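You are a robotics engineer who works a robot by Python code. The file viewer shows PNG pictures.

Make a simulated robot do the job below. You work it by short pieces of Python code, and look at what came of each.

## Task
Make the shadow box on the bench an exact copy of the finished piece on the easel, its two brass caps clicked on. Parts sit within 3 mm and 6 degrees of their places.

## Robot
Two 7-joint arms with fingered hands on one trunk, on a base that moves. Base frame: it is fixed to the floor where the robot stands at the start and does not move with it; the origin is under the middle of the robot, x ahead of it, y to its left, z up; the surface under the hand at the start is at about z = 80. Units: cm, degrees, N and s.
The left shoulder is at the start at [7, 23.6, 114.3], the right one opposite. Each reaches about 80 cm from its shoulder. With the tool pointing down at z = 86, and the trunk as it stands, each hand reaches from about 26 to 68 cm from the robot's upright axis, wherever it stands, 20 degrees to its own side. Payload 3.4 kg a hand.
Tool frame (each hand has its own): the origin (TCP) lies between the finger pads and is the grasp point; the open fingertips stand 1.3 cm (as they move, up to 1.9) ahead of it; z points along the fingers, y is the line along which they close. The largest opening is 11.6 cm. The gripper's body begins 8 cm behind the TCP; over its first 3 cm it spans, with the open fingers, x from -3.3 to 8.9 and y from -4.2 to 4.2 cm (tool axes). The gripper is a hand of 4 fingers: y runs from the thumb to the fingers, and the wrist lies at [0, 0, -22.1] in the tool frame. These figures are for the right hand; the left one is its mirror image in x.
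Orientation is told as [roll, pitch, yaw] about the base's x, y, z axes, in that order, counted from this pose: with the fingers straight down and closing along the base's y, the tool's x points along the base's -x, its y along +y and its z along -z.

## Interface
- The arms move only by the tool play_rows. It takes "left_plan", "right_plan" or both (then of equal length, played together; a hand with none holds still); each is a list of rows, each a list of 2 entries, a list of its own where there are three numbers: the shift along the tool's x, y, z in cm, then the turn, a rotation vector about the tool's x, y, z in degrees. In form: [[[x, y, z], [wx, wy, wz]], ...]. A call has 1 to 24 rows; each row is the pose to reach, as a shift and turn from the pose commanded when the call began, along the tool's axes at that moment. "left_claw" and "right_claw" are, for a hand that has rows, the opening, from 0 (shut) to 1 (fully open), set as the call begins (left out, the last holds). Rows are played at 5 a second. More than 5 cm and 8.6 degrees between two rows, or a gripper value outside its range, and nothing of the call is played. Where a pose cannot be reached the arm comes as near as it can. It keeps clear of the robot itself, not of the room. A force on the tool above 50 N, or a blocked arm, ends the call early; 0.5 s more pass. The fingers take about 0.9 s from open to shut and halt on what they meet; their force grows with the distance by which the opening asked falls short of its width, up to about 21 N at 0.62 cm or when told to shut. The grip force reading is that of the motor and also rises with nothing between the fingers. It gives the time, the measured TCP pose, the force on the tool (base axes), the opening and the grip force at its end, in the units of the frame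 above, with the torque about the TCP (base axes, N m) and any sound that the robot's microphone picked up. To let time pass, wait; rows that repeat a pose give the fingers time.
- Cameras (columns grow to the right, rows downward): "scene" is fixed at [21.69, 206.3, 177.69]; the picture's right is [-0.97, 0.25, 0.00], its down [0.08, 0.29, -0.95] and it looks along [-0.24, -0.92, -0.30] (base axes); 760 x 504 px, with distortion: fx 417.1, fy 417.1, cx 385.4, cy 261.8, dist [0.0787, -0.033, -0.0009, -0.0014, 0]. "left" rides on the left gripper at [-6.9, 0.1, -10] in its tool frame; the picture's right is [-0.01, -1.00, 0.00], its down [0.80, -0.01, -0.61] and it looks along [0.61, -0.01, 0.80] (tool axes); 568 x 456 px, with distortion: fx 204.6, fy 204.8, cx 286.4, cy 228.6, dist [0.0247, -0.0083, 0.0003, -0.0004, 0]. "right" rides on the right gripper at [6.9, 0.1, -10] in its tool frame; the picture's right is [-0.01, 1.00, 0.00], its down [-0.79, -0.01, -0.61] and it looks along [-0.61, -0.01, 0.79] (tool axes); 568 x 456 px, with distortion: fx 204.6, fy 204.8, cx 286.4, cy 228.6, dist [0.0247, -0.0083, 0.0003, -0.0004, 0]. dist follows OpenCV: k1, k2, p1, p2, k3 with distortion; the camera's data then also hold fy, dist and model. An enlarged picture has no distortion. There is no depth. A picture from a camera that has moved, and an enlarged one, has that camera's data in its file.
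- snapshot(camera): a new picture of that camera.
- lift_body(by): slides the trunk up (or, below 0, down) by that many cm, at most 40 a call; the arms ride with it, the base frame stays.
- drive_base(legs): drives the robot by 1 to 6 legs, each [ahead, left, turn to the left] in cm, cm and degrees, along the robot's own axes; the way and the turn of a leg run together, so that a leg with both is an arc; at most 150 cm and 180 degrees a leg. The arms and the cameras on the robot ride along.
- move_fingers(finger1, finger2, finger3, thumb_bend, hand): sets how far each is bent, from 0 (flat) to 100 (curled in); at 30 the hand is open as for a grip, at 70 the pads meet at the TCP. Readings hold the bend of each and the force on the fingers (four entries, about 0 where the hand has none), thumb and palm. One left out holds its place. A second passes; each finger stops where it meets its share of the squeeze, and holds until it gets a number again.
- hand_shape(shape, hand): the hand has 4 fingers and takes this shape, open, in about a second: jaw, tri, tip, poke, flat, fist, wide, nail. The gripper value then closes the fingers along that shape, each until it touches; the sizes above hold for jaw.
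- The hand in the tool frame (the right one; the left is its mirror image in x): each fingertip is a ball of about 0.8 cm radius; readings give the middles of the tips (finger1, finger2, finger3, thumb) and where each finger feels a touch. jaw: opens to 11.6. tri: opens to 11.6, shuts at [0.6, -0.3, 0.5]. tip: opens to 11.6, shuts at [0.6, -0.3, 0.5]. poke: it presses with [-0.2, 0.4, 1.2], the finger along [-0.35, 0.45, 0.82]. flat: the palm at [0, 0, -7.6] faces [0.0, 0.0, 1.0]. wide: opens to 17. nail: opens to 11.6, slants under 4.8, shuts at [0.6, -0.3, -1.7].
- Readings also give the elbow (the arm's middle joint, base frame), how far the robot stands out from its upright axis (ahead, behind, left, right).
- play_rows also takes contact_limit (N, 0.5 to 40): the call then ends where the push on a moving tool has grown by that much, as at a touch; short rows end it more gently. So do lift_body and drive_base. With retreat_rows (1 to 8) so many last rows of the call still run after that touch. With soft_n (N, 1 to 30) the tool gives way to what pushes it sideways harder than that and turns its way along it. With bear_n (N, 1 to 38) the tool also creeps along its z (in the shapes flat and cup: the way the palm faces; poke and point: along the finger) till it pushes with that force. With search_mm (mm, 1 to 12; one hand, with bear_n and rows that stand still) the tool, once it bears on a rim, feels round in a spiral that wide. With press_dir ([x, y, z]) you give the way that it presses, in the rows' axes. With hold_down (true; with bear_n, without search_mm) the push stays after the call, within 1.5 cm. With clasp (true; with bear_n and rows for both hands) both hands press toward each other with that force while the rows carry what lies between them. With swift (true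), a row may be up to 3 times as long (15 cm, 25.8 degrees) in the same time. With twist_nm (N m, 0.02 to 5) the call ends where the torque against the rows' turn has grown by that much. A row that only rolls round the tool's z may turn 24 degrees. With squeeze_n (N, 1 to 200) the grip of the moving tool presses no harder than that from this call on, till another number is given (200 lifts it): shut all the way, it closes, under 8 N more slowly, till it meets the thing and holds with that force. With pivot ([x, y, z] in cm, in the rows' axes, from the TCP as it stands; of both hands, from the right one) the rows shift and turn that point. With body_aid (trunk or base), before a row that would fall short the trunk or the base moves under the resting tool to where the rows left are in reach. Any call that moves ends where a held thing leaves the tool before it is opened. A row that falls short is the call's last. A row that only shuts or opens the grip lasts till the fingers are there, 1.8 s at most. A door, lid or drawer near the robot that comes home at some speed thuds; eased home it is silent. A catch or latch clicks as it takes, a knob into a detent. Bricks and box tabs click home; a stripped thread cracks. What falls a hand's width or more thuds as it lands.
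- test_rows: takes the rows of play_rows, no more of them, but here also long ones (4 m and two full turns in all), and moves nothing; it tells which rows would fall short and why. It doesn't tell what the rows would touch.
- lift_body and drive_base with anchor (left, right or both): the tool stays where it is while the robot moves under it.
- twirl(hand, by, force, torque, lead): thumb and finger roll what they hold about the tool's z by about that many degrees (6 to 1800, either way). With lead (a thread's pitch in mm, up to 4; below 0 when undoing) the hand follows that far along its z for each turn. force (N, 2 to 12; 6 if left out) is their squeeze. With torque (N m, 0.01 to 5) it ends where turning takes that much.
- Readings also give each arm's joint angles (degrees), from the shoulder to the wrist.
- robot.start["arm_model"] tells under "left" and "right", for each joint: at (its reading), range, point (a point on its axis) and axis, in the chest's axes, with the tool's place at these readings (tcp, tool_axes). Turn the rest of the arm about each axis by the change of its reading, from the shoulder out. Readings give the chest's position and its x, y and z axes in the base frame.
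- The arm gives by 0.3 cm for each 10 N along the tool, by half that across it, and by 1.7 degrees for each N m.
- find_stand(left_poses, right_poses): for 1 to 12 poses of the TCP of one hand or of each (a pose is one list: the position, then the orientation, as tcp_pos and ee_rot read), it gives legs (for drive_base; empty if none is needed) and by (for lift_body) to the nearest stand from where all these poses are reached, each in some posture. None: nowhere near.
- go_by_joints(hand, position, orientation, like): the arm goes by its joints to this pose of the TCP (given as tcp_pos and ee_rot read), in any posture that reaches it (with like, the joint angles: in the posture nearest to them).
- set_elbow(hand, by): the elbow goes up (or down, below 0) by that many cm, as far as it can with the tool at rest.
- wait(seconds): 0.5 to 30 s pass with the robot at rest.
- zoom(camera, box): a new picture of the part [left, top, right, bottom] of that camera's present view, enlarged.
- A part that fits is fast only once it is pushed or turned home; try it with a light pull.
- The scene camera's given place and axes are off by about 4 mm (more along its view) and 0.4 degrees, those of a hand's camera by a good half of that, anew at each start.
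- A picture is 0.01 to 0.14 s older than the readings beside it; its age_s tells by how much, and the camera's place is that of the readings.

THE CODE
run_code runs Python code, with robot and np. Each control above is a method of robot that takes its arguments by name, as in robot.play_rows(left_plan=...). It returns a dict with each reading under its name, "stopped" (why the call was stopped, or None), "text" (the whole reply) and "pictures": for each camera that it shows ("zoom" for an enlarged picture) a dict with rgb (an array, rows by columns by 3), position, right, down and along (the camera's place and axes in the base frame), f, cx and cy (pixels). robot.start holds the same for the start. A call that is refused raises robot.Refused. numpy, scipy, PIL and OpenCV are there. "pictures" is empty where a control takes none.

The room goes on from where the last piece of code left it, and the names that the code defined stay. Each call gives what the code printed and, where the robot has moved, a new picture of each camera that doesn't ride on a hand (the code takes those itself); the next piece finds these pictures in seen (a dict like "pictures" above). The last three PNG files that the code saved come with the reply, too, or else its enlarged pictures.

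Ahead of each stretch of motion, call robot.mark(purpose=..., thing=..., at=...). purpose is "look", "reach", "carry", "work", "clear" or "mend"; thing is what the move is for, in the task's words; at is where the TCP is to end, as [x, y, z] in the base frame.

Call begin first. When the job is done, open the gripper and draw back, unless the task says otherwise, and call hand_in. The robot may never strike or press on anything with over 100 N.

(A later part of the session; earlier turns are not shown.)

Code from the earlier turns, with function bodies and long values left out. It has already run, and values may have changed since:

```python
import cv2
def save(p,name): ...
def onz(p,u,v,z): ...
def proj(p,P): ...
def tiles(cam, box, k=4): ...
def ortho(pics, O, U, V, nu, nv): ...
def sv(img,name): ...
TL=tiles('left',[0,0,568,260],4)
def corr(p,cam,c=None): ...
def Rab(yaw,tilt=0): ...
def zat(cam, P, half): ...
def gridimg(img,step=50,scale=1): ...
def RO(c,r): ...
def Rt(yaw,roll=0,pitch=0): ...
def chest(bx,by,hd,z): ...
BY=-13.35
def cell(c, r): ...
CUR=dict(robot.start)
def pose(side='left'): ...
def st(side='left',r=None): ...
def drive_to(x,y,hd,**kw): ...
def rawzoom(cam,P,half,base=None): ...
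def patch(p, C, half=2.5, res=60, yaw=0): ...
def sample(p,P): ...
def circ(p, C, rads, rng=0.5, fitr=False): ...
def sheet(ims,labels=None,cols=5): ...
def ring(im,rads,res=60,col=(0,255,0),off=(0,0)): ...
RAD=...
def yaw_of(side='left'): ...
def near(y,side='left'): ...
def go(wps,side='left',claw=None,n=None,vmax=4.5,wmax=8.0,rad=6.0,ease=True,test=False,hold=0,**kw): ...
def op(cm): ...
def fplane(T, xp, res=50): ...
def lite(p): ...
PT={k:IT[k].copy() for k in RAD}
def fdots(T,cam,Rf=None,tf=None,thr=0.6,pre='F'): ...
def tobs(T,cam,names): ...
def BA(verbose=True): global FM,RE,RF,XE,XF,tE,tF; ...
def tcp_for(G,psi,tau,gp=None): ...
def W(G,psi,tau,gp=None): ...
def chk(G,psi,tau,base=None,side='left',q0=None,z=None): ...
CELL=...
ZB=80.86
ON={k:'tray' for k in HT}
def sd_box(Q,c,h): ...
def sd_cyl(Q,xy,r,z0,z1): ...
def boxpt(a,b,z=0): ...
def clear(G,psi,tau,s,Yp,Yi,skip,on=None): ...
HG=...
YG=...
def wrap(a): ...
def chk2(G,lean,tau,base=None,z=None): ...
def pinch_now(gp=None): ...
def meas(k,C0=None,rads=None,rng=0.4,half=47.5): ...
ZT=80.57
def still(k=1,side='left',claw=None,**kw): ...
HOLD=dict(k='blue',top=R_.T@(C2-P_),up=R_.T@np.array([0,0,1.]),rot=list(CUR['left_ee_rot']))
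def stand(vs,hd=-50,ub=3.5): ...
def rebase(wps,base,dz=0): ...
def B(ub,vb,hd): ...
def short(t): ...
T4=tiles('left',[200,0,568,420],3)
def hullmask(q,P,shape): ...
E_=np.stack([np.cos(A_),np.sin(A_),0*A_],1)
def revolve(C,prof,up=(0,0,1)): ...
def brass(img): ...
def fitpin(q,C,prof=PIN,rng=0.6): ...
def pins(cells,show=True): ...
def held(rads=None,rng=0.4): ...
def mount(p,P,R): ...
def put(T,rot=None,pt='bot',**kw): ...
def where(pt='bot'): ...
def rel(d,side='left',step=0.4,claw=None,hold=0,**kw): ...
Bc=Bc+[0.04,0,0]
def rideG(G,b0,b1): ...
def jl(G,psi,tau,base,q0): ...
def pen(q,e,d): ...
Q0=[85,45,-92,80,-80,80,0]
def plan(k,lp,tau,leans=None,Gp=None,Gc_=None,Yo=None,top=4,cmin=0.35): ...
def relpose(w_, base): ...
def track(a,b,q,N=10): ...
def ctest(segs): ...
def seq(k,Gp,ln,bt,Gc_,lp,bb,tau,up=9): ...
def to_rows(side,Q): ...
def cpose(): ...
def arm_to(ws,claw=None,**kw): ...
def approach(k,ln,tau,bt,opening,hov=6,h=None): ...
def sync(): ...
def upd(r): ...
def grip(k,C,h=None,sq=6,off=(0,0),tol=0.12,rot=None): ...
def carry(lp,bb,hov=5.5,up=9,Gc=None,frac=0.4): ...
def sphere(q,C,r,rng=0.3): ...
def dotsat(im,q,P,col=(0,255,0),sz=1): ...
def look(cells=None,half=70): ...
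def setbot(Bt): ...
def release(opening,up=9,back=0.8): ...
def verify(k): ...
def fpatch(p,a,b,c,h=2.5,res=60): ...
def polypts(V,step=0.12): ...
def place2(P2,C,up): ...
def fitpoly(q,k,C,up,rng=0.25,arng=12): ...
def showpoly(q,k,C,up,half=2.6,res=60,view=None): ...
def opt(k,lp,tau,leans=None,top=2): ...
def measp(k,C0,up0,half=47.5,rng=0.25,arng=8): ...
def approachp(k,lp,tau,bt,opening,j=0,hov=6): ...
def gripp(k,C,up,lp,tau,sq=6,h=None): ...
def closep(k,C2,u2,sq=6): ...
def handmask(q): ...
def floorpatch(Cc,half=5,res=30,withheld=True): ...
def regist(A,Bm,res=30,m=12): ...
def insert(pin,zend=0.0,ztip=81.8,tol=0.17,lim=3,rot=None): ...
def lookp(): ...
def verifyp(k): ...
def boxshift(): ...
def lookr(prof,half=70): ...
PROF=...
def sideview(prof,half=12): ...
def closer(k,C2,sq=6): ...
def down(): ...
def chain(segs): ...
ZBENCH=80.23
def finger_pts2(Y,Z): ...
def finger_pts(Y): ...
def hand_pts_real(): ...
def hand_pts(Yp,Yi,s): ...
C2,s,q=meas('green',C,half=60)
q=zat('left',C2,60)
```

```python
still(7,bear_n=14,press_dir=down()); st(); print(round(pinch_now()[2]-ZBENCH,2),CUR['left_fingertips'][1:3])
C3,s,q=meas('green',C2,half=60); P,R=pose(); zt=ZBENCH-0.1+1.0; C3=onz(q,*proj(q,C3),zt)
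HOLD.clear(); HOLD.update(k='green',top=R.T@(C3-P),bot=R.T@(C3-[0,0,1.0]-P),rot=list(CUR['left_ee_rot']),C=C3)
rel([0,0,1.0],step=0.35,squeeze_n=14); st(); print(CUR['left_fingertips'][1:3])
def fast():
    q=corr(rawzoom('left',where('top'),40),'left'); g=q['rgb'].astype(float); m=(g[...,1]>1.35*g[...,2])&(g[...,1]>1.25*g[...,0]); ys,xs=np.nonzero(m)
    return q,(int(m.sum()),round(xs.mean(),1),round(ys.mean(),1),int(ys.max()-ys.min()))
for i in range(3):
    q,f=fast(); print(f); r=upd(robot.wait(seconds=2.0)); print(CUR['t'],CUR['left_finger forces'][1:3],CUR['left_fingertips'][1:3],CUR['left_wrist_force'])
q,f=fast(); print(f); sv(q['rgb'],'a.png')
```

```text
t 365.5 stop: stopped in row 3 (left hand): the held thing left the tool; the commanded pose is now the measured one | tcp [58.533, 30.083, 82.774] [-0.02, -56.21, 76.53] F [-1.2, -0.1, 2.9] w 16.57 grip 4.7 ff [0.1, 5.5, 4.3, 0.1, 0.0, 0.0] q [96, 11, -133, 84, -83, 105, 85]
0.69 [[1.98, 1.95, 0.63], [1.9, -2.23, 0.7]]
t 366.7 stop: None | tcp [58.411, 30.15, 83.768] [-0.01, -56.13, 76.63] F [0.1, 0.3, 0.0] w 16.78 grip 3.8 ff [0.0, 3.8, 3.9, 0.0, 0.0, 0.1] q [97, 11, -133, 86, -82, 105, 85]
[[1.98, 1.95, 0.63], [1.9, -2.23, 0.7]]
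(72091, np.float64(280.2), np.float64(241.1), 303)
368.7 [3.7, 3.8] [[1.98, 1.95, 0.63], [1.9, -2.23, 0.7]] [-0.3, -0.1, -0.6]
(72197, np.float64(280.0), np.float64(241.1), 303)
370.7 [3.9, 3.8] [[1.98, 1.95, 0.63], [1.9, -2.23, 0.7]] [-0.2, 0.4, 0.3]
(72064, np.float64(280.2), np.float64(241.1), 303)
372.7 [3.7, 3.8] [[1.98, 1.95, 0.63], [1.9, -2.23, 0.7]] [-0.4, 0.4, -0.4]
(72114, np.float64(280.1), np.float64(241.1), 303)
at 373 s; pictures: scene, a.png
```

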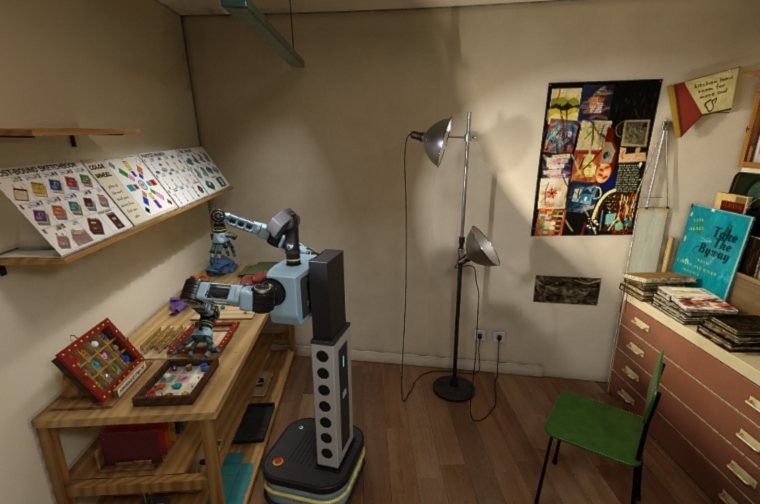

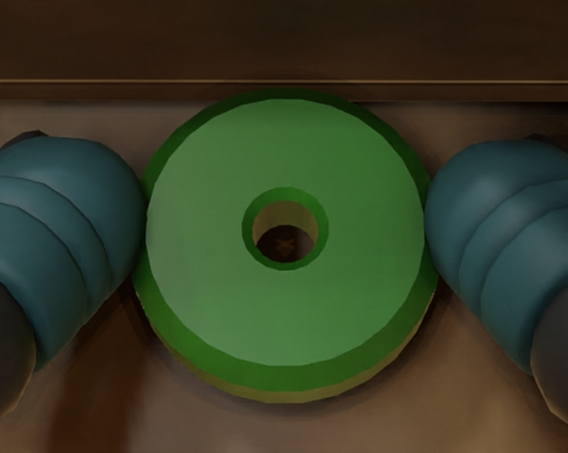

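```python
ON['green']='hand'
G=pinch_now(); hg=G[2]-where()[2]; Gc=cell(2,2)+[0,0,ZB+hg]; print(hg)
robot.mark(purpose='carry',thing='green button',at=tcp_for(Gc,BY+180,-56).round(1).tolist())
y0=yaw_of()
r=arm_to([W([G[0],G[1]-0.2,87.4],y0,-56.15),W([Gc[0],Gc[1],87.0],166.65,-56.15),W(Gc+[0,0,4.0],166.65,-56.15)],vmax=3,wmax=6.5,rad=1.5); st(); print(CUR['left_fingertips'][1:3])
q,f=fast(); print(f)
po=pins([(2,2),(1,2)]); qq=zat('left',where()-[0,0,2],90); sv(qq['rgb'],'a.png')
```

```text
0.786987742958857
t 377.3 stop: None | tcp [55.693, 43.206, 87.421] [-0.01, -56.17, 166.57] F [0.2, -0.8, 0.7] w 16.79 grip 3.4 ff [0.0, 3.3, 3.5, 0.0, 0.1, 0.0] q [100, 57, -131, 82, -47, 106, 122]
[[1.86, 1.89, 0.78], [1.9, -2.23, 0.7]]
(37952, np.float64(315.4), np.float64(221.7), 301)
(1, 2) [-0.09  0.24] 0.08 |
at 377 s; pictures: scene, a.png
```

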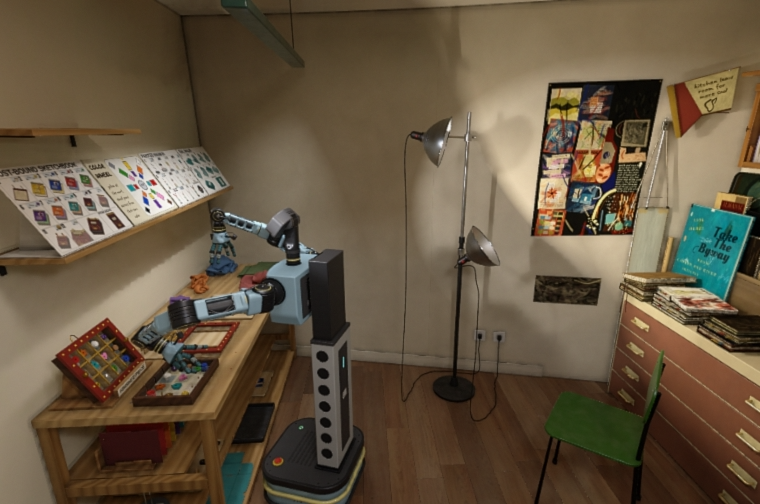

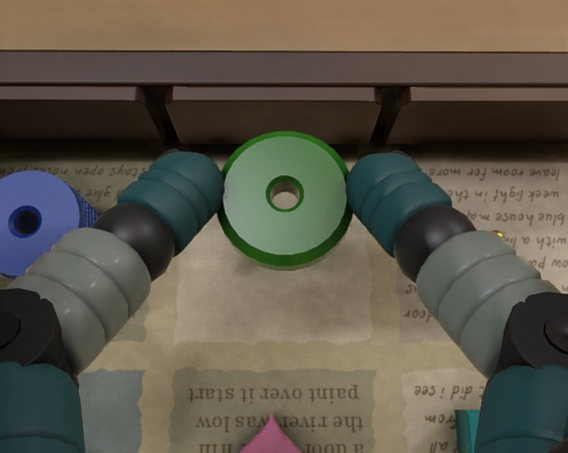

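```python
def refpatch(c,half=5,res=30):
    C0=cell(*c)+[0,0,ZB]; T=[corr(p,'left') for p in TL]
    def mg(q): u,v=proj(q,C0); return min(u,v,568-u,456-v)
    q=max(T,key=mg); Cp,f=fitpin(q,C0); print('reference pin',np.round(Cp-C0,2),round(f,2))
    im=patch(T,Cp,half,res,BY).astype(np.float32).mean(2); N=im.shape[0]; g=np.arange(N)/res-half; ab=(Cp-Bc)@Rab(BY)
    ok=(np.abs(g[None,:]+ab[0])<11.4)&(np.abs(-g[:,None]+ab[1])<8.2)&(im>5)&(np.hypot(g[None,:],g[:,None])>0.9)
    l=np.log(im+8); hp=np.clip(cv2.GaussianBlur(l,(0,0),0.8)-cv2.GaussianBlur(l,(0,0),3),-.1,.1); ok=cv2.erode(ok.astype(np.uint8),np.ones((7,7)))>0
    return hp*ok,ok
A=refpatch((2,2)); sh,s,nn=regist(A,floorpatch(cell(2,2))); print(sh,s,nn)
Cb_,sb,_=meas('blue',cell(3,2)+[0,0,ZB+2.6],[.39],0.3); print('blue',np.round(Cb_-cell(3,2),2))
C,d,s2,q=held(rng=0.3); print('in hand',np.round(d,2),s2,circ(q,C,[1.3],0.03,True)[2]); setbot(C-[0,0,1.0])
pin=cell(2,2)+sh; print(where(),pin,CUR['left_finger forces'])
sv(np.zeros((8,8,3),np.uint8),'a.png')
```

```text
reference pin [0.04 0.04 0.  ] 0.84
[ 4.30637041e-02 -1.77257902e-05  0.00000000e+00] 0.891444981098175 23645
blue [1.200e-01 7.000e-02 8.346e+01]
in hand [0.03 0.01 0.  ] 20.40829 0.9800000000000001
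[56.28069662 43.19893622 84.77736882] [56.1625005  42.94144249  0.        ] [0.0, 3.3, 3.5, 0.0, 0.1, 0.0]
at 377 s; pictures: a.png
```

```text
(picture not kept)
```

```python
ok=insert(pin,zend=0.05,ztip=81.9); print(ok,CUR['left_fingertips'][1:3])
q=zat('left',where('top'),60); sv(q['rgb'],'a.png')
```

```text
t 378.8 stop: None | tcp [55.463, 42.661, 85.067] [0.08, -56.25, 166.63] F [0.4, 0.1, 0.1] w 16.79 grip 3.3 ff [0.0, 3.3, 3.4, 0.1, 0.0, 0.0] q [96, 55, -131, 80, -48, 104, 121]
  floor seen shifted [-0.04 -0.17] 0.9 18610
above the pin, off by [-0.08 -0.12] z 82.42
t 381.2 stop: stopped in row 7 (left hand): the force on the tool changed by as much as was asked; the commanded pose now lies on the row's line, as far along as the tool got | tcp [55.487, 42.987, 83.722] [0.13, -56.19, 166.39] F [-1.7, -0.7, 1.1] w 16.79 grip 3.5 ff [0.1, 4.1, 3.8, 0.1, 0.1, 0.1] q [93, 55, -128, 78, -49, 104, 120]
  floor seen shifted [-0.15  0.04] 0.81 15314
end: off by [ 0.06 -0.  ] over the floor 0.22
True [[1.86, 1.89, 0.78], [1.9, -2.23, 0.7]]
at 381 s; pictures: scene, a.png
```

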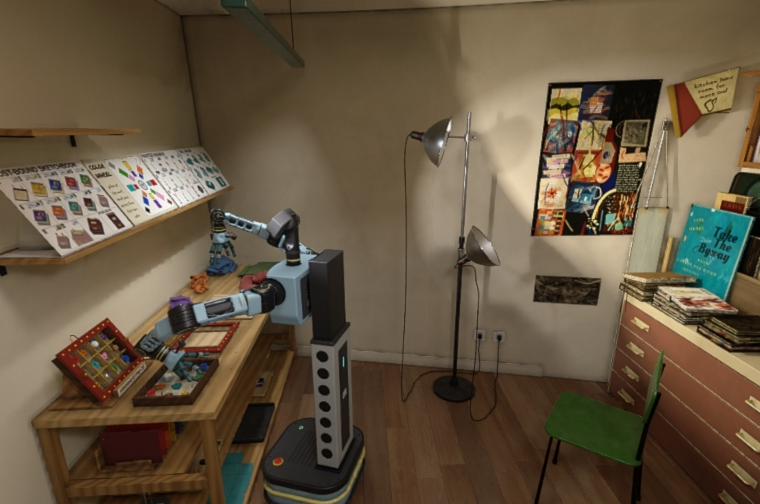

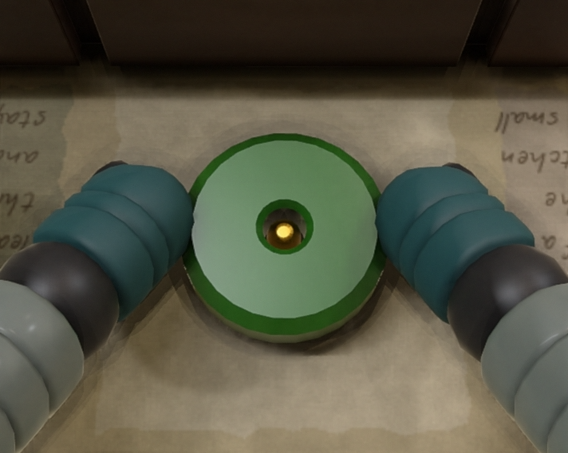

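```python
e=list(CUR['left_ee_rot']); G=pinch_now(); ld=np.array([np.cos(np.radians(BY)),np.sin(np.radians(BY)),0])
robot.mark(purpose='clear',thing='green button',at=tcp_for(G+ld*.8+[0,0,7],e[2],e[1]).round(1).tolist())
r=upd(robot.move_fingers(finger2=58,finger3=56,hand='left')); st(); print(CUR['left_fingertips'][1:3])
if max(CUR['left_finger forces'])<1:
    go([W(G+ld*.5+[0,0,2],e[2],e[1]),W(G+ld*.5+[0,0,7],e[2],e[1])],vmax=3,rad=1); st(); ON['green']='box'; C,q=verify('green')
here=tuple(CUR['robot x, y, heading'])
HG['thimble']=1.15
for k,lp,tau,ln,bt,bb in [('thimble',180,25,120,B(4,2,-45),B(3,16,-15)),('thimble',180,25,160,B(4,0,-45),B(3,18,-15))]:
    Gp=np.array([*PT[k][:2],ZT+HG[k]]); Gc=cell(*CELL[k])+[0,0,ZB+HG[k]]
    t,i=ctest(seq(k,Gp,ln,bt,Gc,lp,bb,tau,8)); print(k,ln,clear(Gp,ln+180,-tau,1,YG[k]+.55,YG[k]+.55,k),clear(Gc,lp+BY+180,-tau,1,YG[k]+.45,YG[k]+.45,k),t[:100],i[1][1],round(jl(Gp,ln+180,tau,bt,Q0)[2]),i[4][1])
```

```text
t 382.6 stop: None | tcp [55.485, 42.999, 83.703] [0.11, -56.2, 166.41] F [0.3, -0.6, 0.6] w 16.79 grip 0.0 ff [0.0, 0.0, 0.1, 0.0, 0.0, 0.1] q [93, 55, -128, 78, -49, 104, 120]
[[1.97, 2.73, 0.48], [1.99, -2.76, 0.47]]
t 384.0 stop: None | tcp [55.895, 42.833, 90.591] [-0.02, -56.05, 166.69] F [0.6, -0.3, 0.5] w 16.79 grip 0.0 ff [0.0, 0.0, 0.0, 0.1, 0.0, 0.1] q [102, 59, -126, 84, -48, 111, 126]
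green top off by [-0.09  0.05  0.  ] 21.3
thimble 120 (2.46, 'floor') (0.95, 'wall') every row is in reach [87, 35, -105, 78, -103, 51, -55] 49 [77, 100, -98, 115, -108, 47, -66]
thimble 160 (2.46, 'floor') (0.95, 'wall') every row is in reach [90, 30, -110, 78, -112, 65, -7] 48 [82, 99, -103, 118, -111, 49, -61]
at 384 s; pictures: scene, a.png
```

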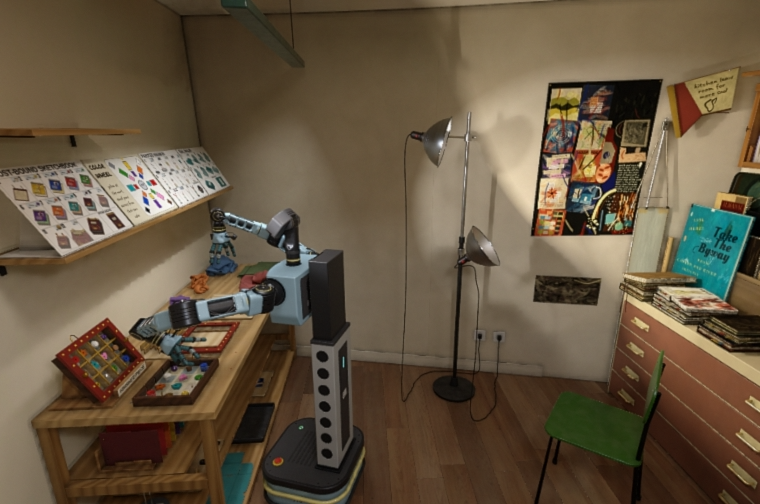

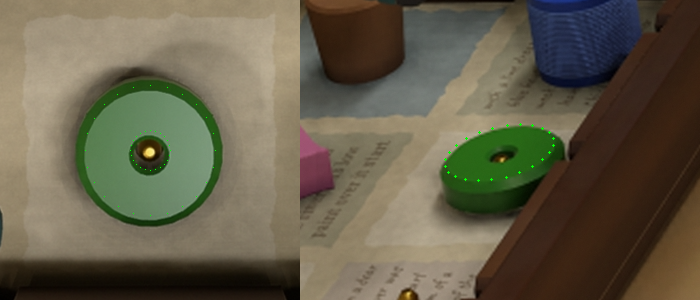

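```python
HG['thimble']=1.08; RAD['thimble']=[.5]
C,q=approach('thimble',150,25,B(4,1,-45),3.1)
a=ring(patch(q,C,2.5,50),RAD['thimble'],50); print(CUR['left_fingertips'])
q,ok=grip('thimble',C,tol=0.28,sq=5) if np.linalg.norm(C-PT['thimble'])<0.3 else (q,False)
print(ok); im=q['rgb'].copy()
if ok: dotsat(im,q,revolve(where(),[(.5,2.25)])); dotsat(im,q,where()+E_*1.05,(255,0,0))
sv(a,'a.png'); sv(im,'b.png')
```

```text
t 393.4 stop: None | tcp [61.549, -31.003, 88.906] [0.08, -24.86, -29.93] F [-0.1, -0.1, -0.3] w 3.14 grip 0.1 ff [0.0, 0.1, 0.0, 0.0, 0.0, 0.0] q [103, 31, -118, 84, -101, 62, -17]
[3.99, -0.33, -44.4]
seen [ 60.2  -30.25  82.85] [ 0.06 -0.12  0.  ] 10.3
[[-1.84, 2.24, 0.52], [1.85, 2.27, 0.51], [1.85, -2.39, 0.44], [-1.95, -2.36, 0.52]]
t 396.4 stop: None | tcp [61.523, -31.081, 83.032] [-0.26, -24.69, -30.07] F [-0.9, -0.6, -0.1] w 3.14 grip 0.1 ff [0.0, 0.0, 0.1, 0.0, 0.0, 0.1] q [97, 29, -120, 81, -106, 56, -14]
pinch error [ 0.04 -0.08  0.13] seen [-0.02  0.    0.  ]
t 398.1 stop: None | tcp [61.524, -31.085, 83.042] [-0.27, -24.71, -30.07] F [-0.5, 0.2, -0.6] w 0.53 grip 5.0 ff [0.0, 4.2, 4.2, 0.1, 0.0, 0.0] q [97, 29, -120, 81, -106, 56, -14]
[[-1.8, 0.63, 0.46], [1.92, 1.32, 0.41], [1.89, -1.7, 0.38], [-1.89, -0.64, 0.4]]
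moved by [-0.18 -0.16  0.  ]
True
at 398 s; pictures: scene, a.png, b.png
```

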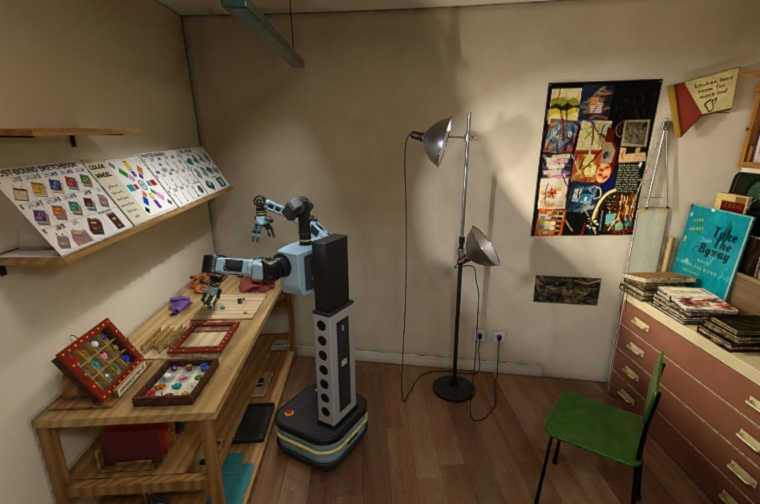

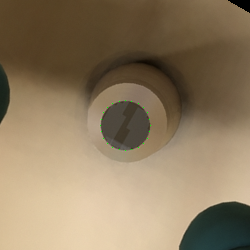

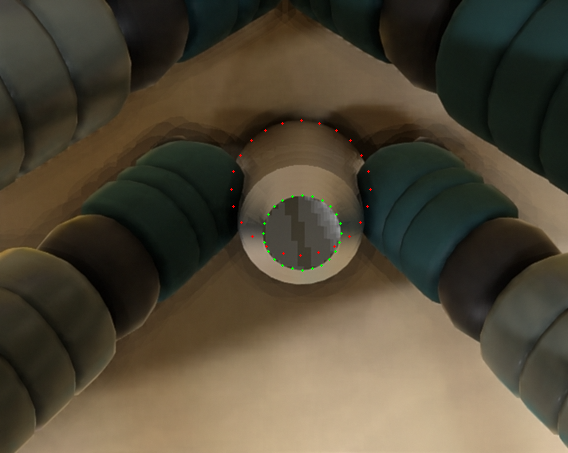

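```python
G=pinch_now(); hg=G[2]-where()[2]; Gc=cell(1,2)+[0,0,ZB+hg]
robot.mark(purpose='carry',thing='thimble',at=tcp_for(Gc,BY,-25).round(1).tolist())
r=arm_to([W(G+[0,0,4],yaw_of(),-24.7),W(G+[-6,14,7.5],-36,-24.7)],rad=3,vmax=4); st(); print(CUR['left_fingertips'][1:3])
C,d,s,q=held(rng=0.2); print(d,s)
if min(CUR['left_finger forces'][1:3])>3.7 and np.linalg.norm(d)<0.12:
    drive_to(*B(3,17,-15)); st()
    r=arm_to([W(Gc+[0,0,7.5],BY,-24.7),W(Gc+[0,0,5.5],BY,-24.7)],rad=2,vmax=4); st(); print(CUR['left_fingertips'][1:3])
    pin=lookr([(1.05,0)]); sv(sideview(PROF['thimble']),'b.png')
```

```text
t 400.1 stop: None | tcp [55.277, -17.259, 90.301] [-0.03, -24.73, -35.89] F [-0.9, 0.0, 0.1] w 0.47 grip 4.7 ff [0.0, 4.0, 4.1, 0.1, 0.0, 0.1] q [115, 61, -124, 125, -112, 66, -12]
[[1.92, 1.32, 0.41], [1.89, -1.7, 0.38]]
[ 0.01 -0.01  0.  ] 6.533886
t 402.7 stop: None | tcp [59.518, 26.193, 90.39] [0.06, -24.75, -6.7] F [0.1, 0.9, 0.3] w 0.47 grip 4.5 ff [0.0, 3.9, 4.2, 0.0, 0.0, 0.0] q [115, 61, -124, 125, -112, 66, -12]
t 405.6 stop: None | tcp [59.041, 48.493, 88.713] [0.01, -24.95, -13.31] F [0.0, -0.6, 0.6] w 0.47 grip 4.9 ff [0.1, 4.0, 4.0, 0.0, 0.1, 0.1] q [115, 108, -119, 122, -108, 65, -70]
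[[1.92, 1.32, 0.41], [1.89, -1.7, 0.38]]
(1, 2) [ 0.23 -0.04] 0.73 | 
shift in hand [-0.01  0.02  0.  ] 10.3 pin offset [0. 0. 0.]
at 406 s; pictures: scene, a.png, b.png
```

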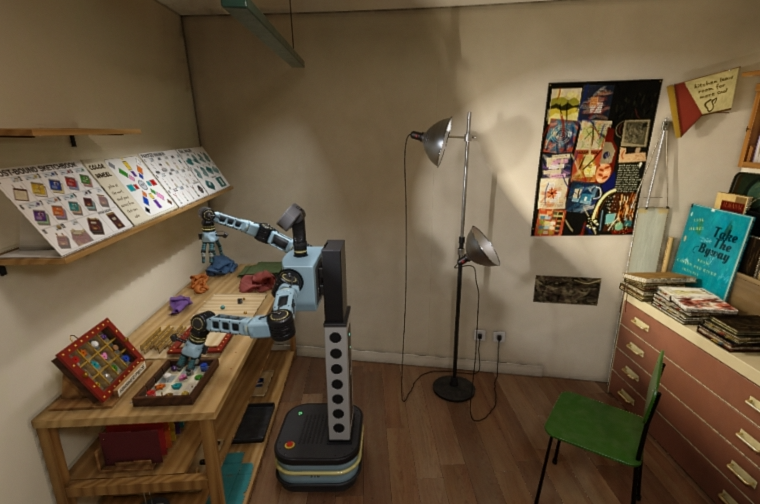

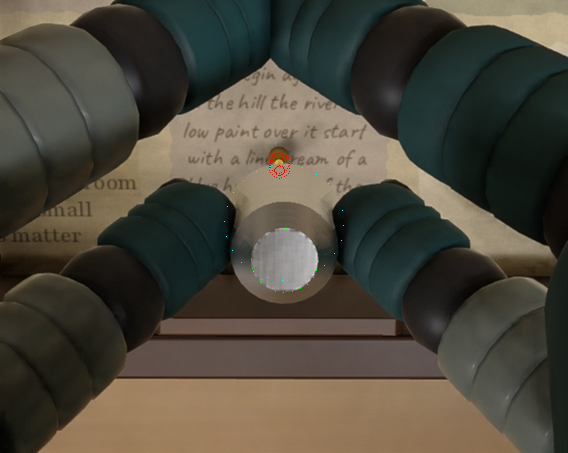

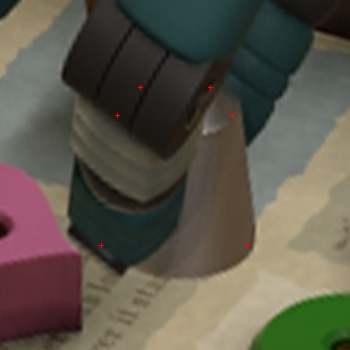

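```python
A=refpatch((1,2)); sh,s,nn=regist(A,floorpatch(cell(1,2))); print(sh,s,nn)
pin=cell(1,2)+(sh+[0.18,-0.04,0])/2 if s>0.6 else cell(1,2)+[0.18,-0.04,0]
ok=insert(pin,zend=-0.05,rot=[HOLD['rot'][0],HOLD['rot'][1],yaw_of()]); print(ok)
C,d,s,q=held(rng=0.3); print(d); h0=zat('scene',C,16); im=h0['rgb'].copy(); dotsat(im,h0,revolve(cell(1,2)+[0,0,ZB],[(1.05,0),(.5,2.25)])); sv(im,'a.png')
```

```text
reference pin [0.02 0.04 0.  ] 0.86
[0.1537926  0.00654617 0.        ] 0.8189379572868347 1719
t 407.7 stop: None | tcp [59.315, 48.383, 84.793] [-0.57, -24.16, -13.04] F [-0.2, -0.2, -0.5] w 0.47 grip 4.8 ff [0.0, 4.0, 3.9, 0.1, 0.0, 0.1] q [111, 105, -124, 118, -110, 57, -68]
  floor seen shifted [-0.09 -0.06] 0.94 1134
above the pin, off by [ 0.03 -0.12] z 82.37
t 409.6 stop: None | tcp [59.304, 48.419, 83.201] [-0.57, -24.2, -13.01] F [-0.4, 0.1, 0.3] w 0.47 grip 4.9 ff [0.1, 3.9, 3.9, 0.0, 0.0, 0.0] q [106, 103, -124, 117, -111, 53, -67]
  floor seen shifted [-0.03 -0.07] 0.87 1079
end: off by [-0.03 -0.07] over the floor -0.08
True
[0.03 0.   0.  ]
at 410 s; pictures: scene, a.png
```

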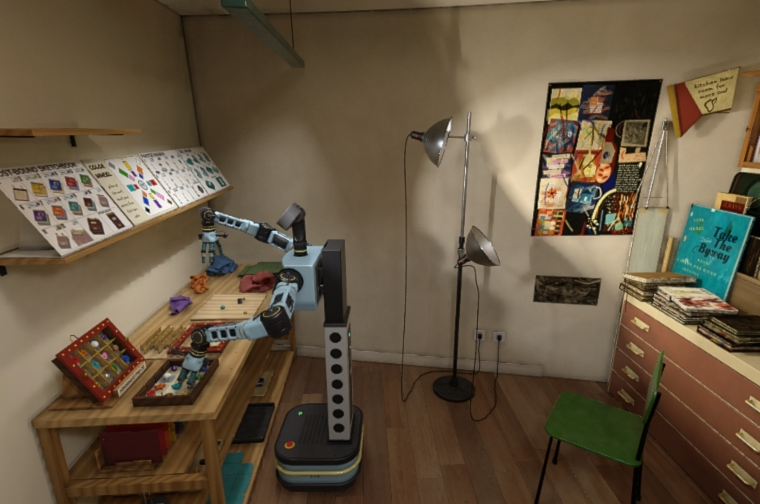

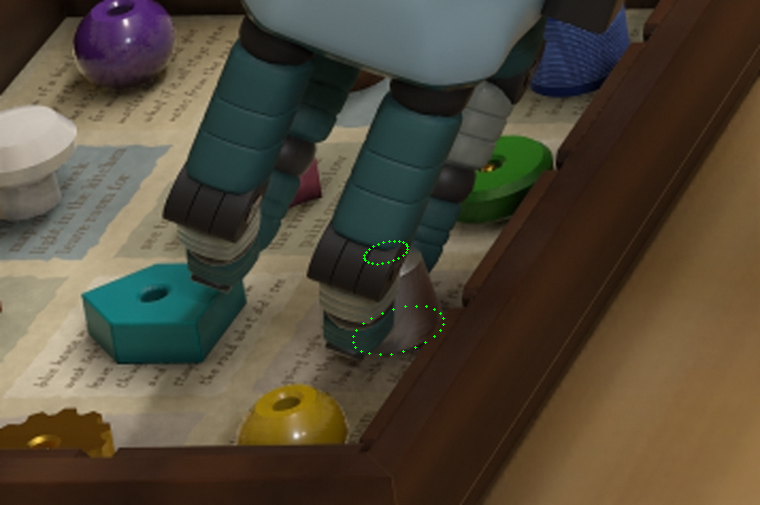

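```python
release(2.8,up=9,back=0); C,q=verify('thimble')
Tb=[corr(p,'left') for p in tiles('left',[0,40,568,340],3)]
im=ortho(Tb,boxpt(-15,12,83.75),Rab(BY)[:,0]/36,-Rab(BY)[:,1]/36,30*36,24*36).copy()
for a in range(-12,13,6):
    for b in range(-9,10,6): cv2.drawMarker(im,((a+15)*36,(12-b)*36),(0,255,255),cv2.MARKER_CROSS,7,1)
sv(im,'b.png')
```

```text
t 410.5 stop: None | tcp [59.327, 48.404, 83.221] [-0.59, -24.22, -12.99] F [0.2, 0.5, 0.2] w 2.71 grip 0.0 ff [0.1, 0.0, 0.0, 0.0, 0.0, 0.0] q [106, 103, -124, 117, -111, 53, -67]
t 412.0 stop: None | tcp [59.191, 48.576, 92.128] [0.24, -24.26, -13.35] F [0.1, 0.4, 0.8] w 2.72 grip 0.1 ff [0.1, 0.1, 0.0, 0.0, 0.1, 0.0] q [109, 106, -109, 122, -103, 69, -70]
thimble top off by [0.16 0.05 0.  ] 13.2
at 412 s; pictures: scene, a.png, b.png
```

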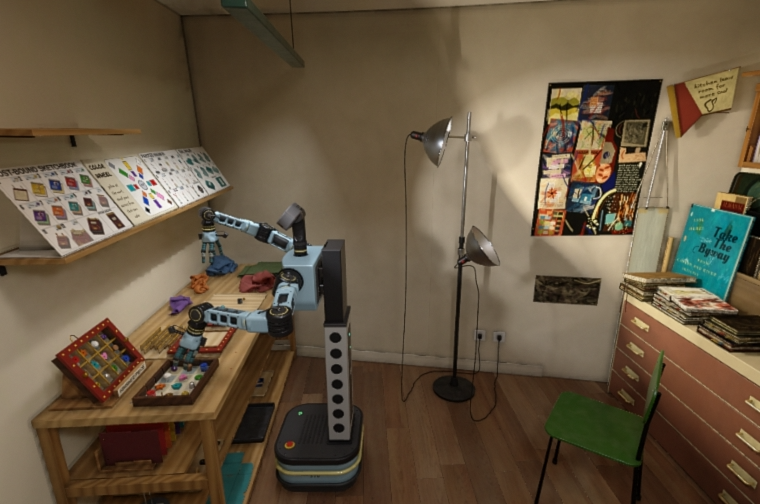

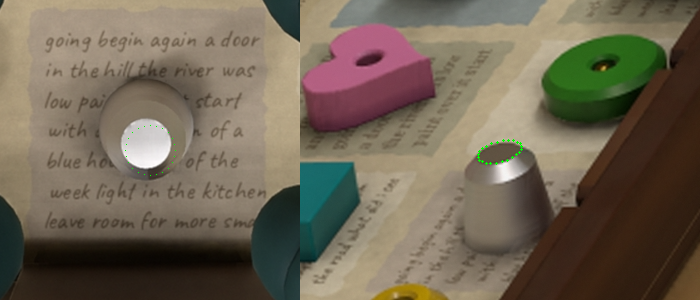

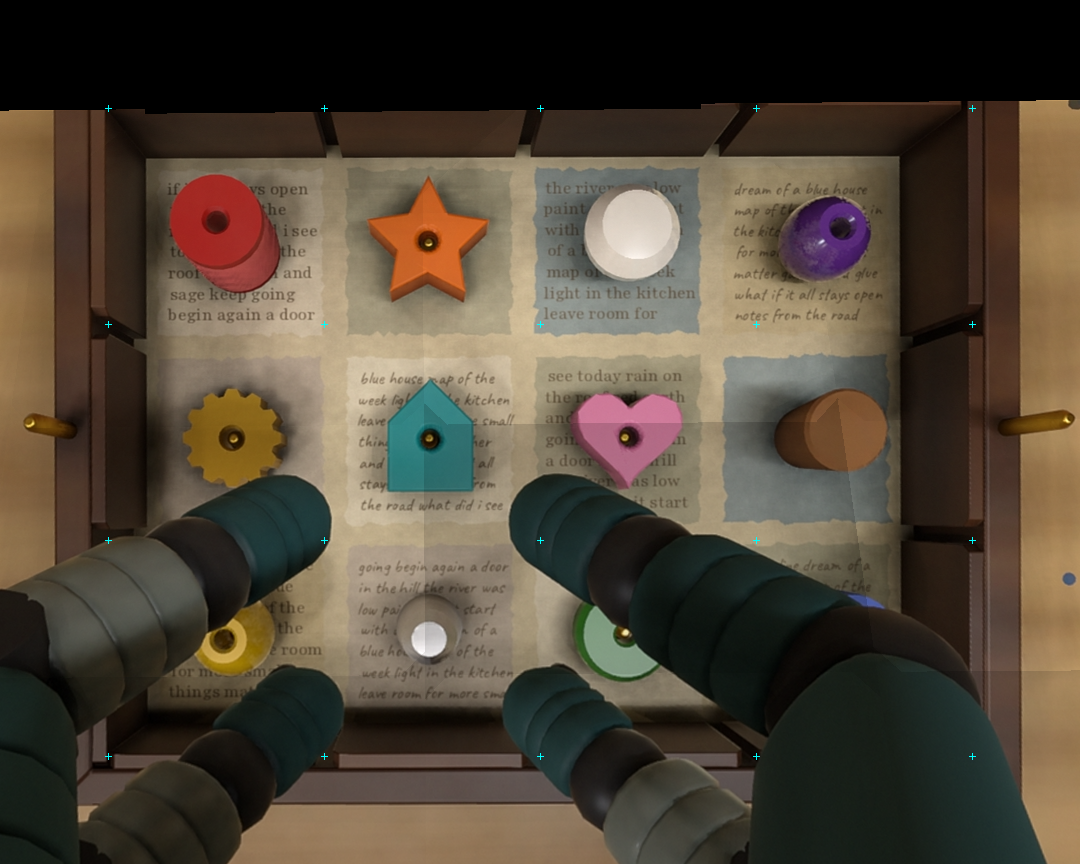

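```python
ims=[]
for a,b in ((-12.2,3),(12.2,3)):
    q=zat('left',boxpt(a,b,83.0),40); ims.append(gridimg(patch(q,boxpt(a,b,83.75),1.5,100,BY)))
q=zat('left',boxpt(0,9.2,82),40); ims.append(gridimg(patch(q,boxpt(0,9.2,ZB),1.5,100,BY)))
# slot seen face on
ims.append(gridimg(ortho(q,boxpt(-1.5,9.0,84.0),Rab(BY)[:,0]/100,[0,0,-1/100],300,300)))
sv(sheet(ims,cols=4),'a.png')
T4c=[corr(p,'left') for p in T4]; Sc=np.array([76.0,4.75,83.67])
im=ortho(T4c,Sc+Rab(-12.2)@np.array([-14,8,0]),Rab(-12.2)[:,0]/40,-Rab(-12.2)[:,1]/40,28*40,16*40); sv(gridimg(im,40),'b.png')
```

```text
at 412 s; pictures: a.png, b.png
```

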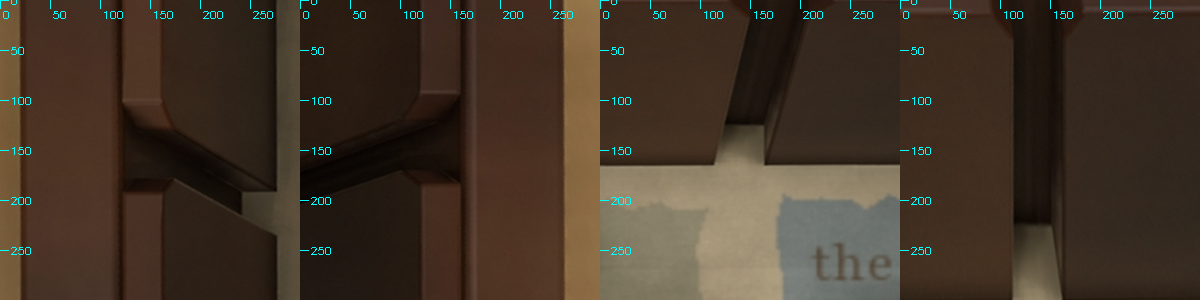

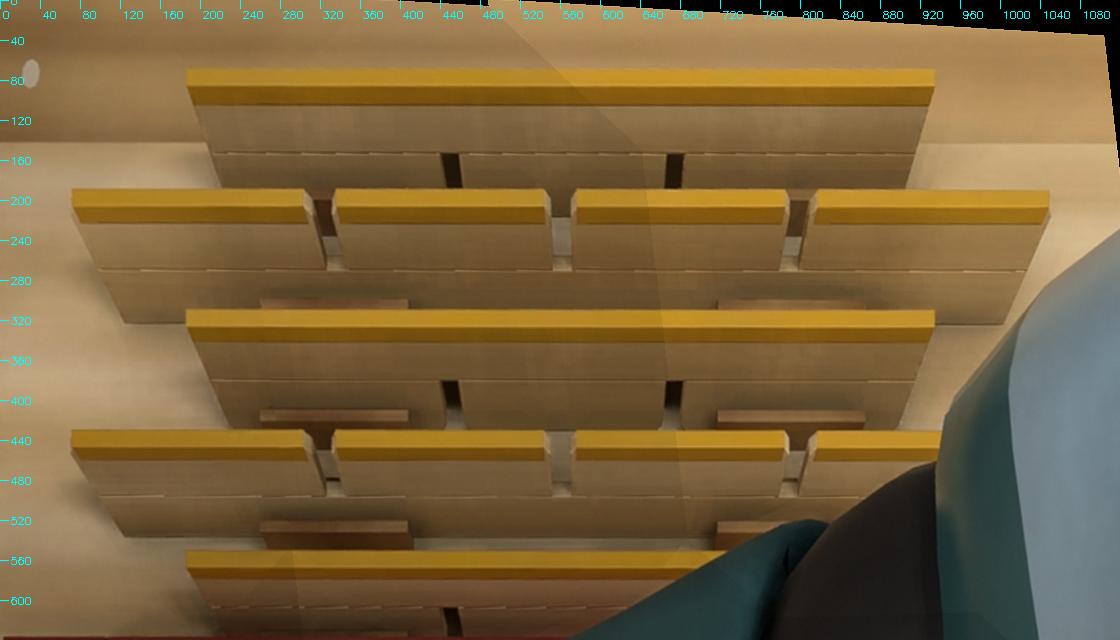

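```python
GJ=np.array([0,0,0.45])
def WJ(G,psi,pitch=0,roll=0): return (*(np.array(G,float)-Rt(psi,roll,pitch)@GJ),psi,roll,pitch)
RY=-12.2; RA=Rab(RY)
SM={i:Sc+RA@np.array([0.02,(i-2)*3.0+0.05,0.05]) for i in range(5)}
def sseq(i,off,Gb,psib,bt,bb):
    Gp=SM[i]+RA@[-off,0,-0.5]
    return [(bt,WJ(Gp+[0,0,5],RY+90)),(bt,WJ(Gp,RY+90)),(bt,WJ(Gp+[0,0,7],RY+90)),(bb,WJ(Gb+[0,0,7],psib)),(bb,WJ(Gb,psib))]
for bt in (B(4,15,-50),B(4,13,-44)):
  for i,off,Gb,psib in [(1,5,boxpt(-5,3,83.2),BY+90),(3,5,boxpt(-5,-3,83.2),BY+90),(3,5,boxpt(-5,3,83.2),BY+90),(0,3,boxpt(-6,-3,83.2),BY+180),(2,3,boxpt(0,-3,83.2),BY+180),(4,3,boxpt(6,3,83.2),BY)]:
    t,inf=ctest(sseq(i,off,Gb,psib,bt,bt)); print(bt[2],i,t[:120],inf[1][1],inf[4][1])
sv(np.zeros((8,8,3),np.uint8),'a.png')
```

```text
-50 1 every row is in reach [75, 76, -87, 82, -92, 79, 44] [69, 126, -100, 88, -75, 64, -7]
-50 3 every row is in reach [78, 64, -88, 58, -90, 80, 32] [73, 139, -104, 99, -81, 64, -6]
-50 3 every row is in reach [78, 64, -88, 58, -90, 80, 32] [72, 127, -101, 88, -78, 65, -6]
-50 0 every row is in reach [75, 78, -87, 91, -93, 79, 51] [61, 136, -103, 97, -70, 56, 79]
-50 2 every row is in reach [77, 68, -88, 70, -91, 80, 40] [61, 138, -100, 110, -78, 56, 93]
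-50 4 every row is in reach [79, 51, -89, 37, -89, 81, 24] [64, 127, -95, 109, -83, 62, -74]
-44 1 every row is in reach [79, 67, -90, 76, -92, 79, 41] [70, 118, -97, 84, -77, 67, -6]
-44 3 every row is in reach [80, 53, -91, 49, -89, 80, 27] [75, 130, -101, 96, -82, 66, -6]
-44 3 every row is in reach [80, 53, -91, 49, -89, 80, 27] [73, 118, -99, 84, -79, 68, -6]
-44 0 every row is in reach [79, 69, -90, 86, -93, 79, 48] [62, 128, -99, 94, -73, 59, 80]
-44 2 every row is in reach [80, 58, -91, 63, -90, 80, 37] [63, 130, -96, 107, -80, 60, 94]
-44 4 every row is in reach [81, 32, -90, 11, -87, 81, 11] [66, 118, -91, 105, -84, 65, -74]
at 412 s; pictures: scene, a.png
```

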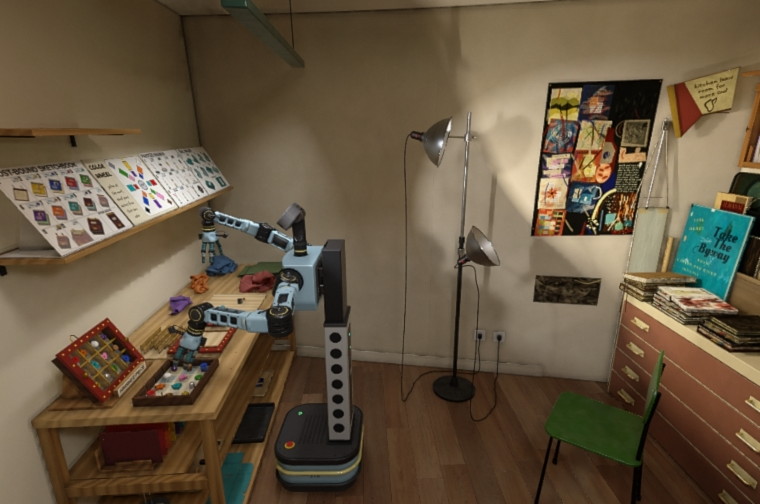

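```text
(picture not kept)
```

```python
def strip_img(C,dirdeg,L,wid=3.0,res=50,T=None):
    # picture along a strip: columns run along the direction dirdeg-90 (box a axis for dirdeg=BY), rows across
    if T is None:
        base=robot.snapshot(camera='left')['pictures']['left']; T=[corr(rawzoom('left',np.array(C)+Rab(dirdeg)[:,0]*s,60,base),'left') for s in np.linspace(-L/2+1,L/2-1,6)]
    R=Rab(dirdeg); return ortho(T,np.array(C)+R@np.array([-L/2,wid/2,0]),R[:,0]/res,-R[:,1]/res,int(L*res),int(wid*res)),T
def goldline(im,res=50):
    f=cv2.GaussianBlur(im,(0,0),0.8).astype(float); g=(f[...,0]-f[...,2])/(f[...,0]+10); m=(g>0.58)&(f[...,1]>0.6*f[...,0])&(f[...,0]>40)
    H,W_=m.shape; pts=[]
    for c in range(0,W_,2):
        col=m[:,c].astype(int); d=np.diff(np.r_[0,col,0]); a=np.nonzero(d==1)[0]; b=np.nonzero(d==-1)[0]
        for s,e in zip(a,b):
            if 0.3<(e-s)/res<0.55 and abs((s+e)/2-H/2)<0.7*res: pts.append(((c-W_/2)/res,(H/2-(s+e-1)/2)/res,(e-s)/res))
    pts=np.array(pts); k=np.ones(len(pts),bool)
    for th in (0.2,0.08,0.04):
        pf=np.polyfit(pts[k,0],pts[k,1],1); k=np.abs(np.polyval(pf,pts[:,0])-pts[:,1])<th
    xs=pts[k,0]; gaps=[(round(float(a),2),round(float(b),2)) for a,b in zip(xs[:-1],xs[1:]) if b-a>0.3]
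    return dict(off=pf[1],ang=np.degrees(np.arctan(pf[0])),x0=xs.min(),x1=xs.max(),w=np.median(pts[k,2]),n=int(k.sum()),gaps=gaps)
Gp=SM[1]+RA@[-5,0,-0.5]
robot.mark(purpose='reach',thing='long divider strip',at=np.round(WJ(Gp,RY+90)[:3],1).tolist())
BS=B(4.3,13,-48); drive_to(*BS); print(CUR['robot x, y, heading'],CUR['stopped'])
r=arm_to([WJ(Gp+[0,0,4.5],RY+90)],claw=op(1.05),squeeze_n=200); st(); print(CUR['left_fingertips'])
im,T=strip_img(SM[1],RY,27,4,44); print(goldline(im,44)); sv(gridimg(im,44),'a.png'); save(robot.snapshot(camera='left')['pictures']['left'],'l.png')
```

```text
[6.87, 11.54, -47.5] None
t 418.2 stop: None | tcp [74.054, 10.164, 88.311] [0.1, -0.24, 77.9] F [0.7, 0.1, 0.0] w 0.99 grip 0.0 ff [0.0, 0.1, 0.1, 0.0, 0.1, 0.0] q [98, 77, -106, 85, -88, 82, 43]
[[-1.95, 1.27, 0.46], [1.87, 1.33, 0.47], [1.84, -1.32, 0.47], [-1.96, -1.29, 0.56]]
{'off': np.float64(-0.10621066086559815), 'ang': np.float64(0.14083146848753303), 'x0': np.float64(-12.181818181818182), 'x1': np.float64(11.909090909090908), 'w': np.float64(0.4318181818181818), 'n': 234, 'gaps': [(-11.86, -10.95), (-10.73, -10.36), (-10.36, -9.86), (-8.73, -8.0), (-6.5, -5.27), (-4.32, -3.36), (-3.14, -2.82), (-0.55, 0.27), (2.05, 5.45), (5.5, 8.0)]}
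at 418 s; pictures: scene, a.png, l.png
```

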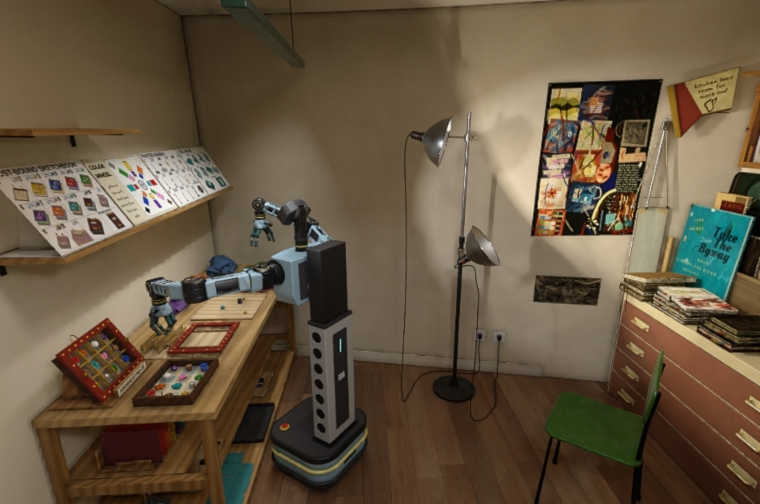

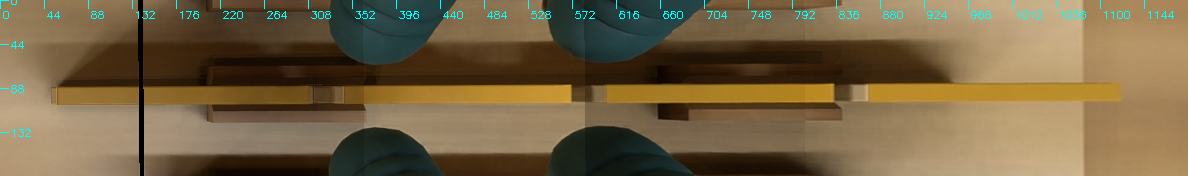

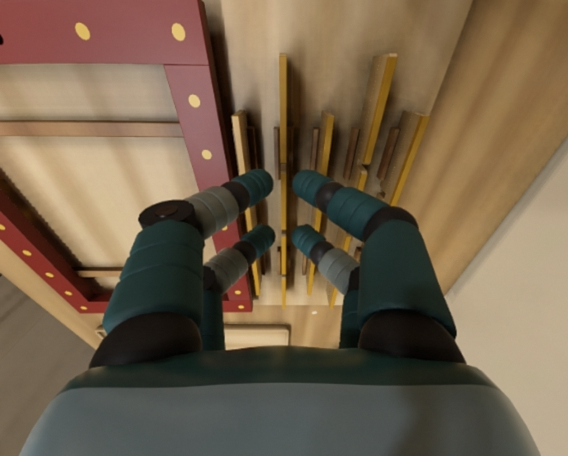

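```python
def jaw_now():
    P,R=pose(); return P+R@GJ
Sm=SM[1]+RA@[-0.11,-0.106,0]; Sm[2]=83.62; ang=RY+0.14
Gp=Sm+Rab(ang)@[-5,0,-0.55]
go([WJ(Gp,near(ang+90))],vmax=1.5,contact_limit=3); st(); print('off',np.round((jaw_now()-Gp)@RA,2))
im,T=strip_img(Sm,ang,27,4,44); g=goldline(im,44); print(g); sv(gridimg(im,44),'a.png')
```

```text
t 420.6 stop: None | tcp [74.184, 10.383, 83.471] [-0.27, 0.33, 77.88] F [0.3, 0.9, 0.1] w 0.99 grip 0.1 ff [0.1, 0.0, 0.0, 0.0, 0.1, 0.1] q [97, 76, -113, 84, -86, 73, 42]
off [-0.03  0.1  -0.05]
{'off': np.float64(0.023427400298266284), 'ang': np.float64(-0.2585408797515819), 'x0': np.float64(-12.136363636363637), 'x1': np.float64(11.181818181818182), 'w': np.float64(0.45454545454545453), 'n': 278, 'gaps': [(-12.0, -11.36), (-11.09, -9.68), (-9.68, -9.14), (-5.95, -5.59), (-3.68, -3.09), (-0.55, -0.14), (-0.09, 0.32), (1.27, 2.32), (2.59, 3.0), (3.09, 3.41), (3.45, 6.41)]}
at 421 s; pictures: scene, a.png
```

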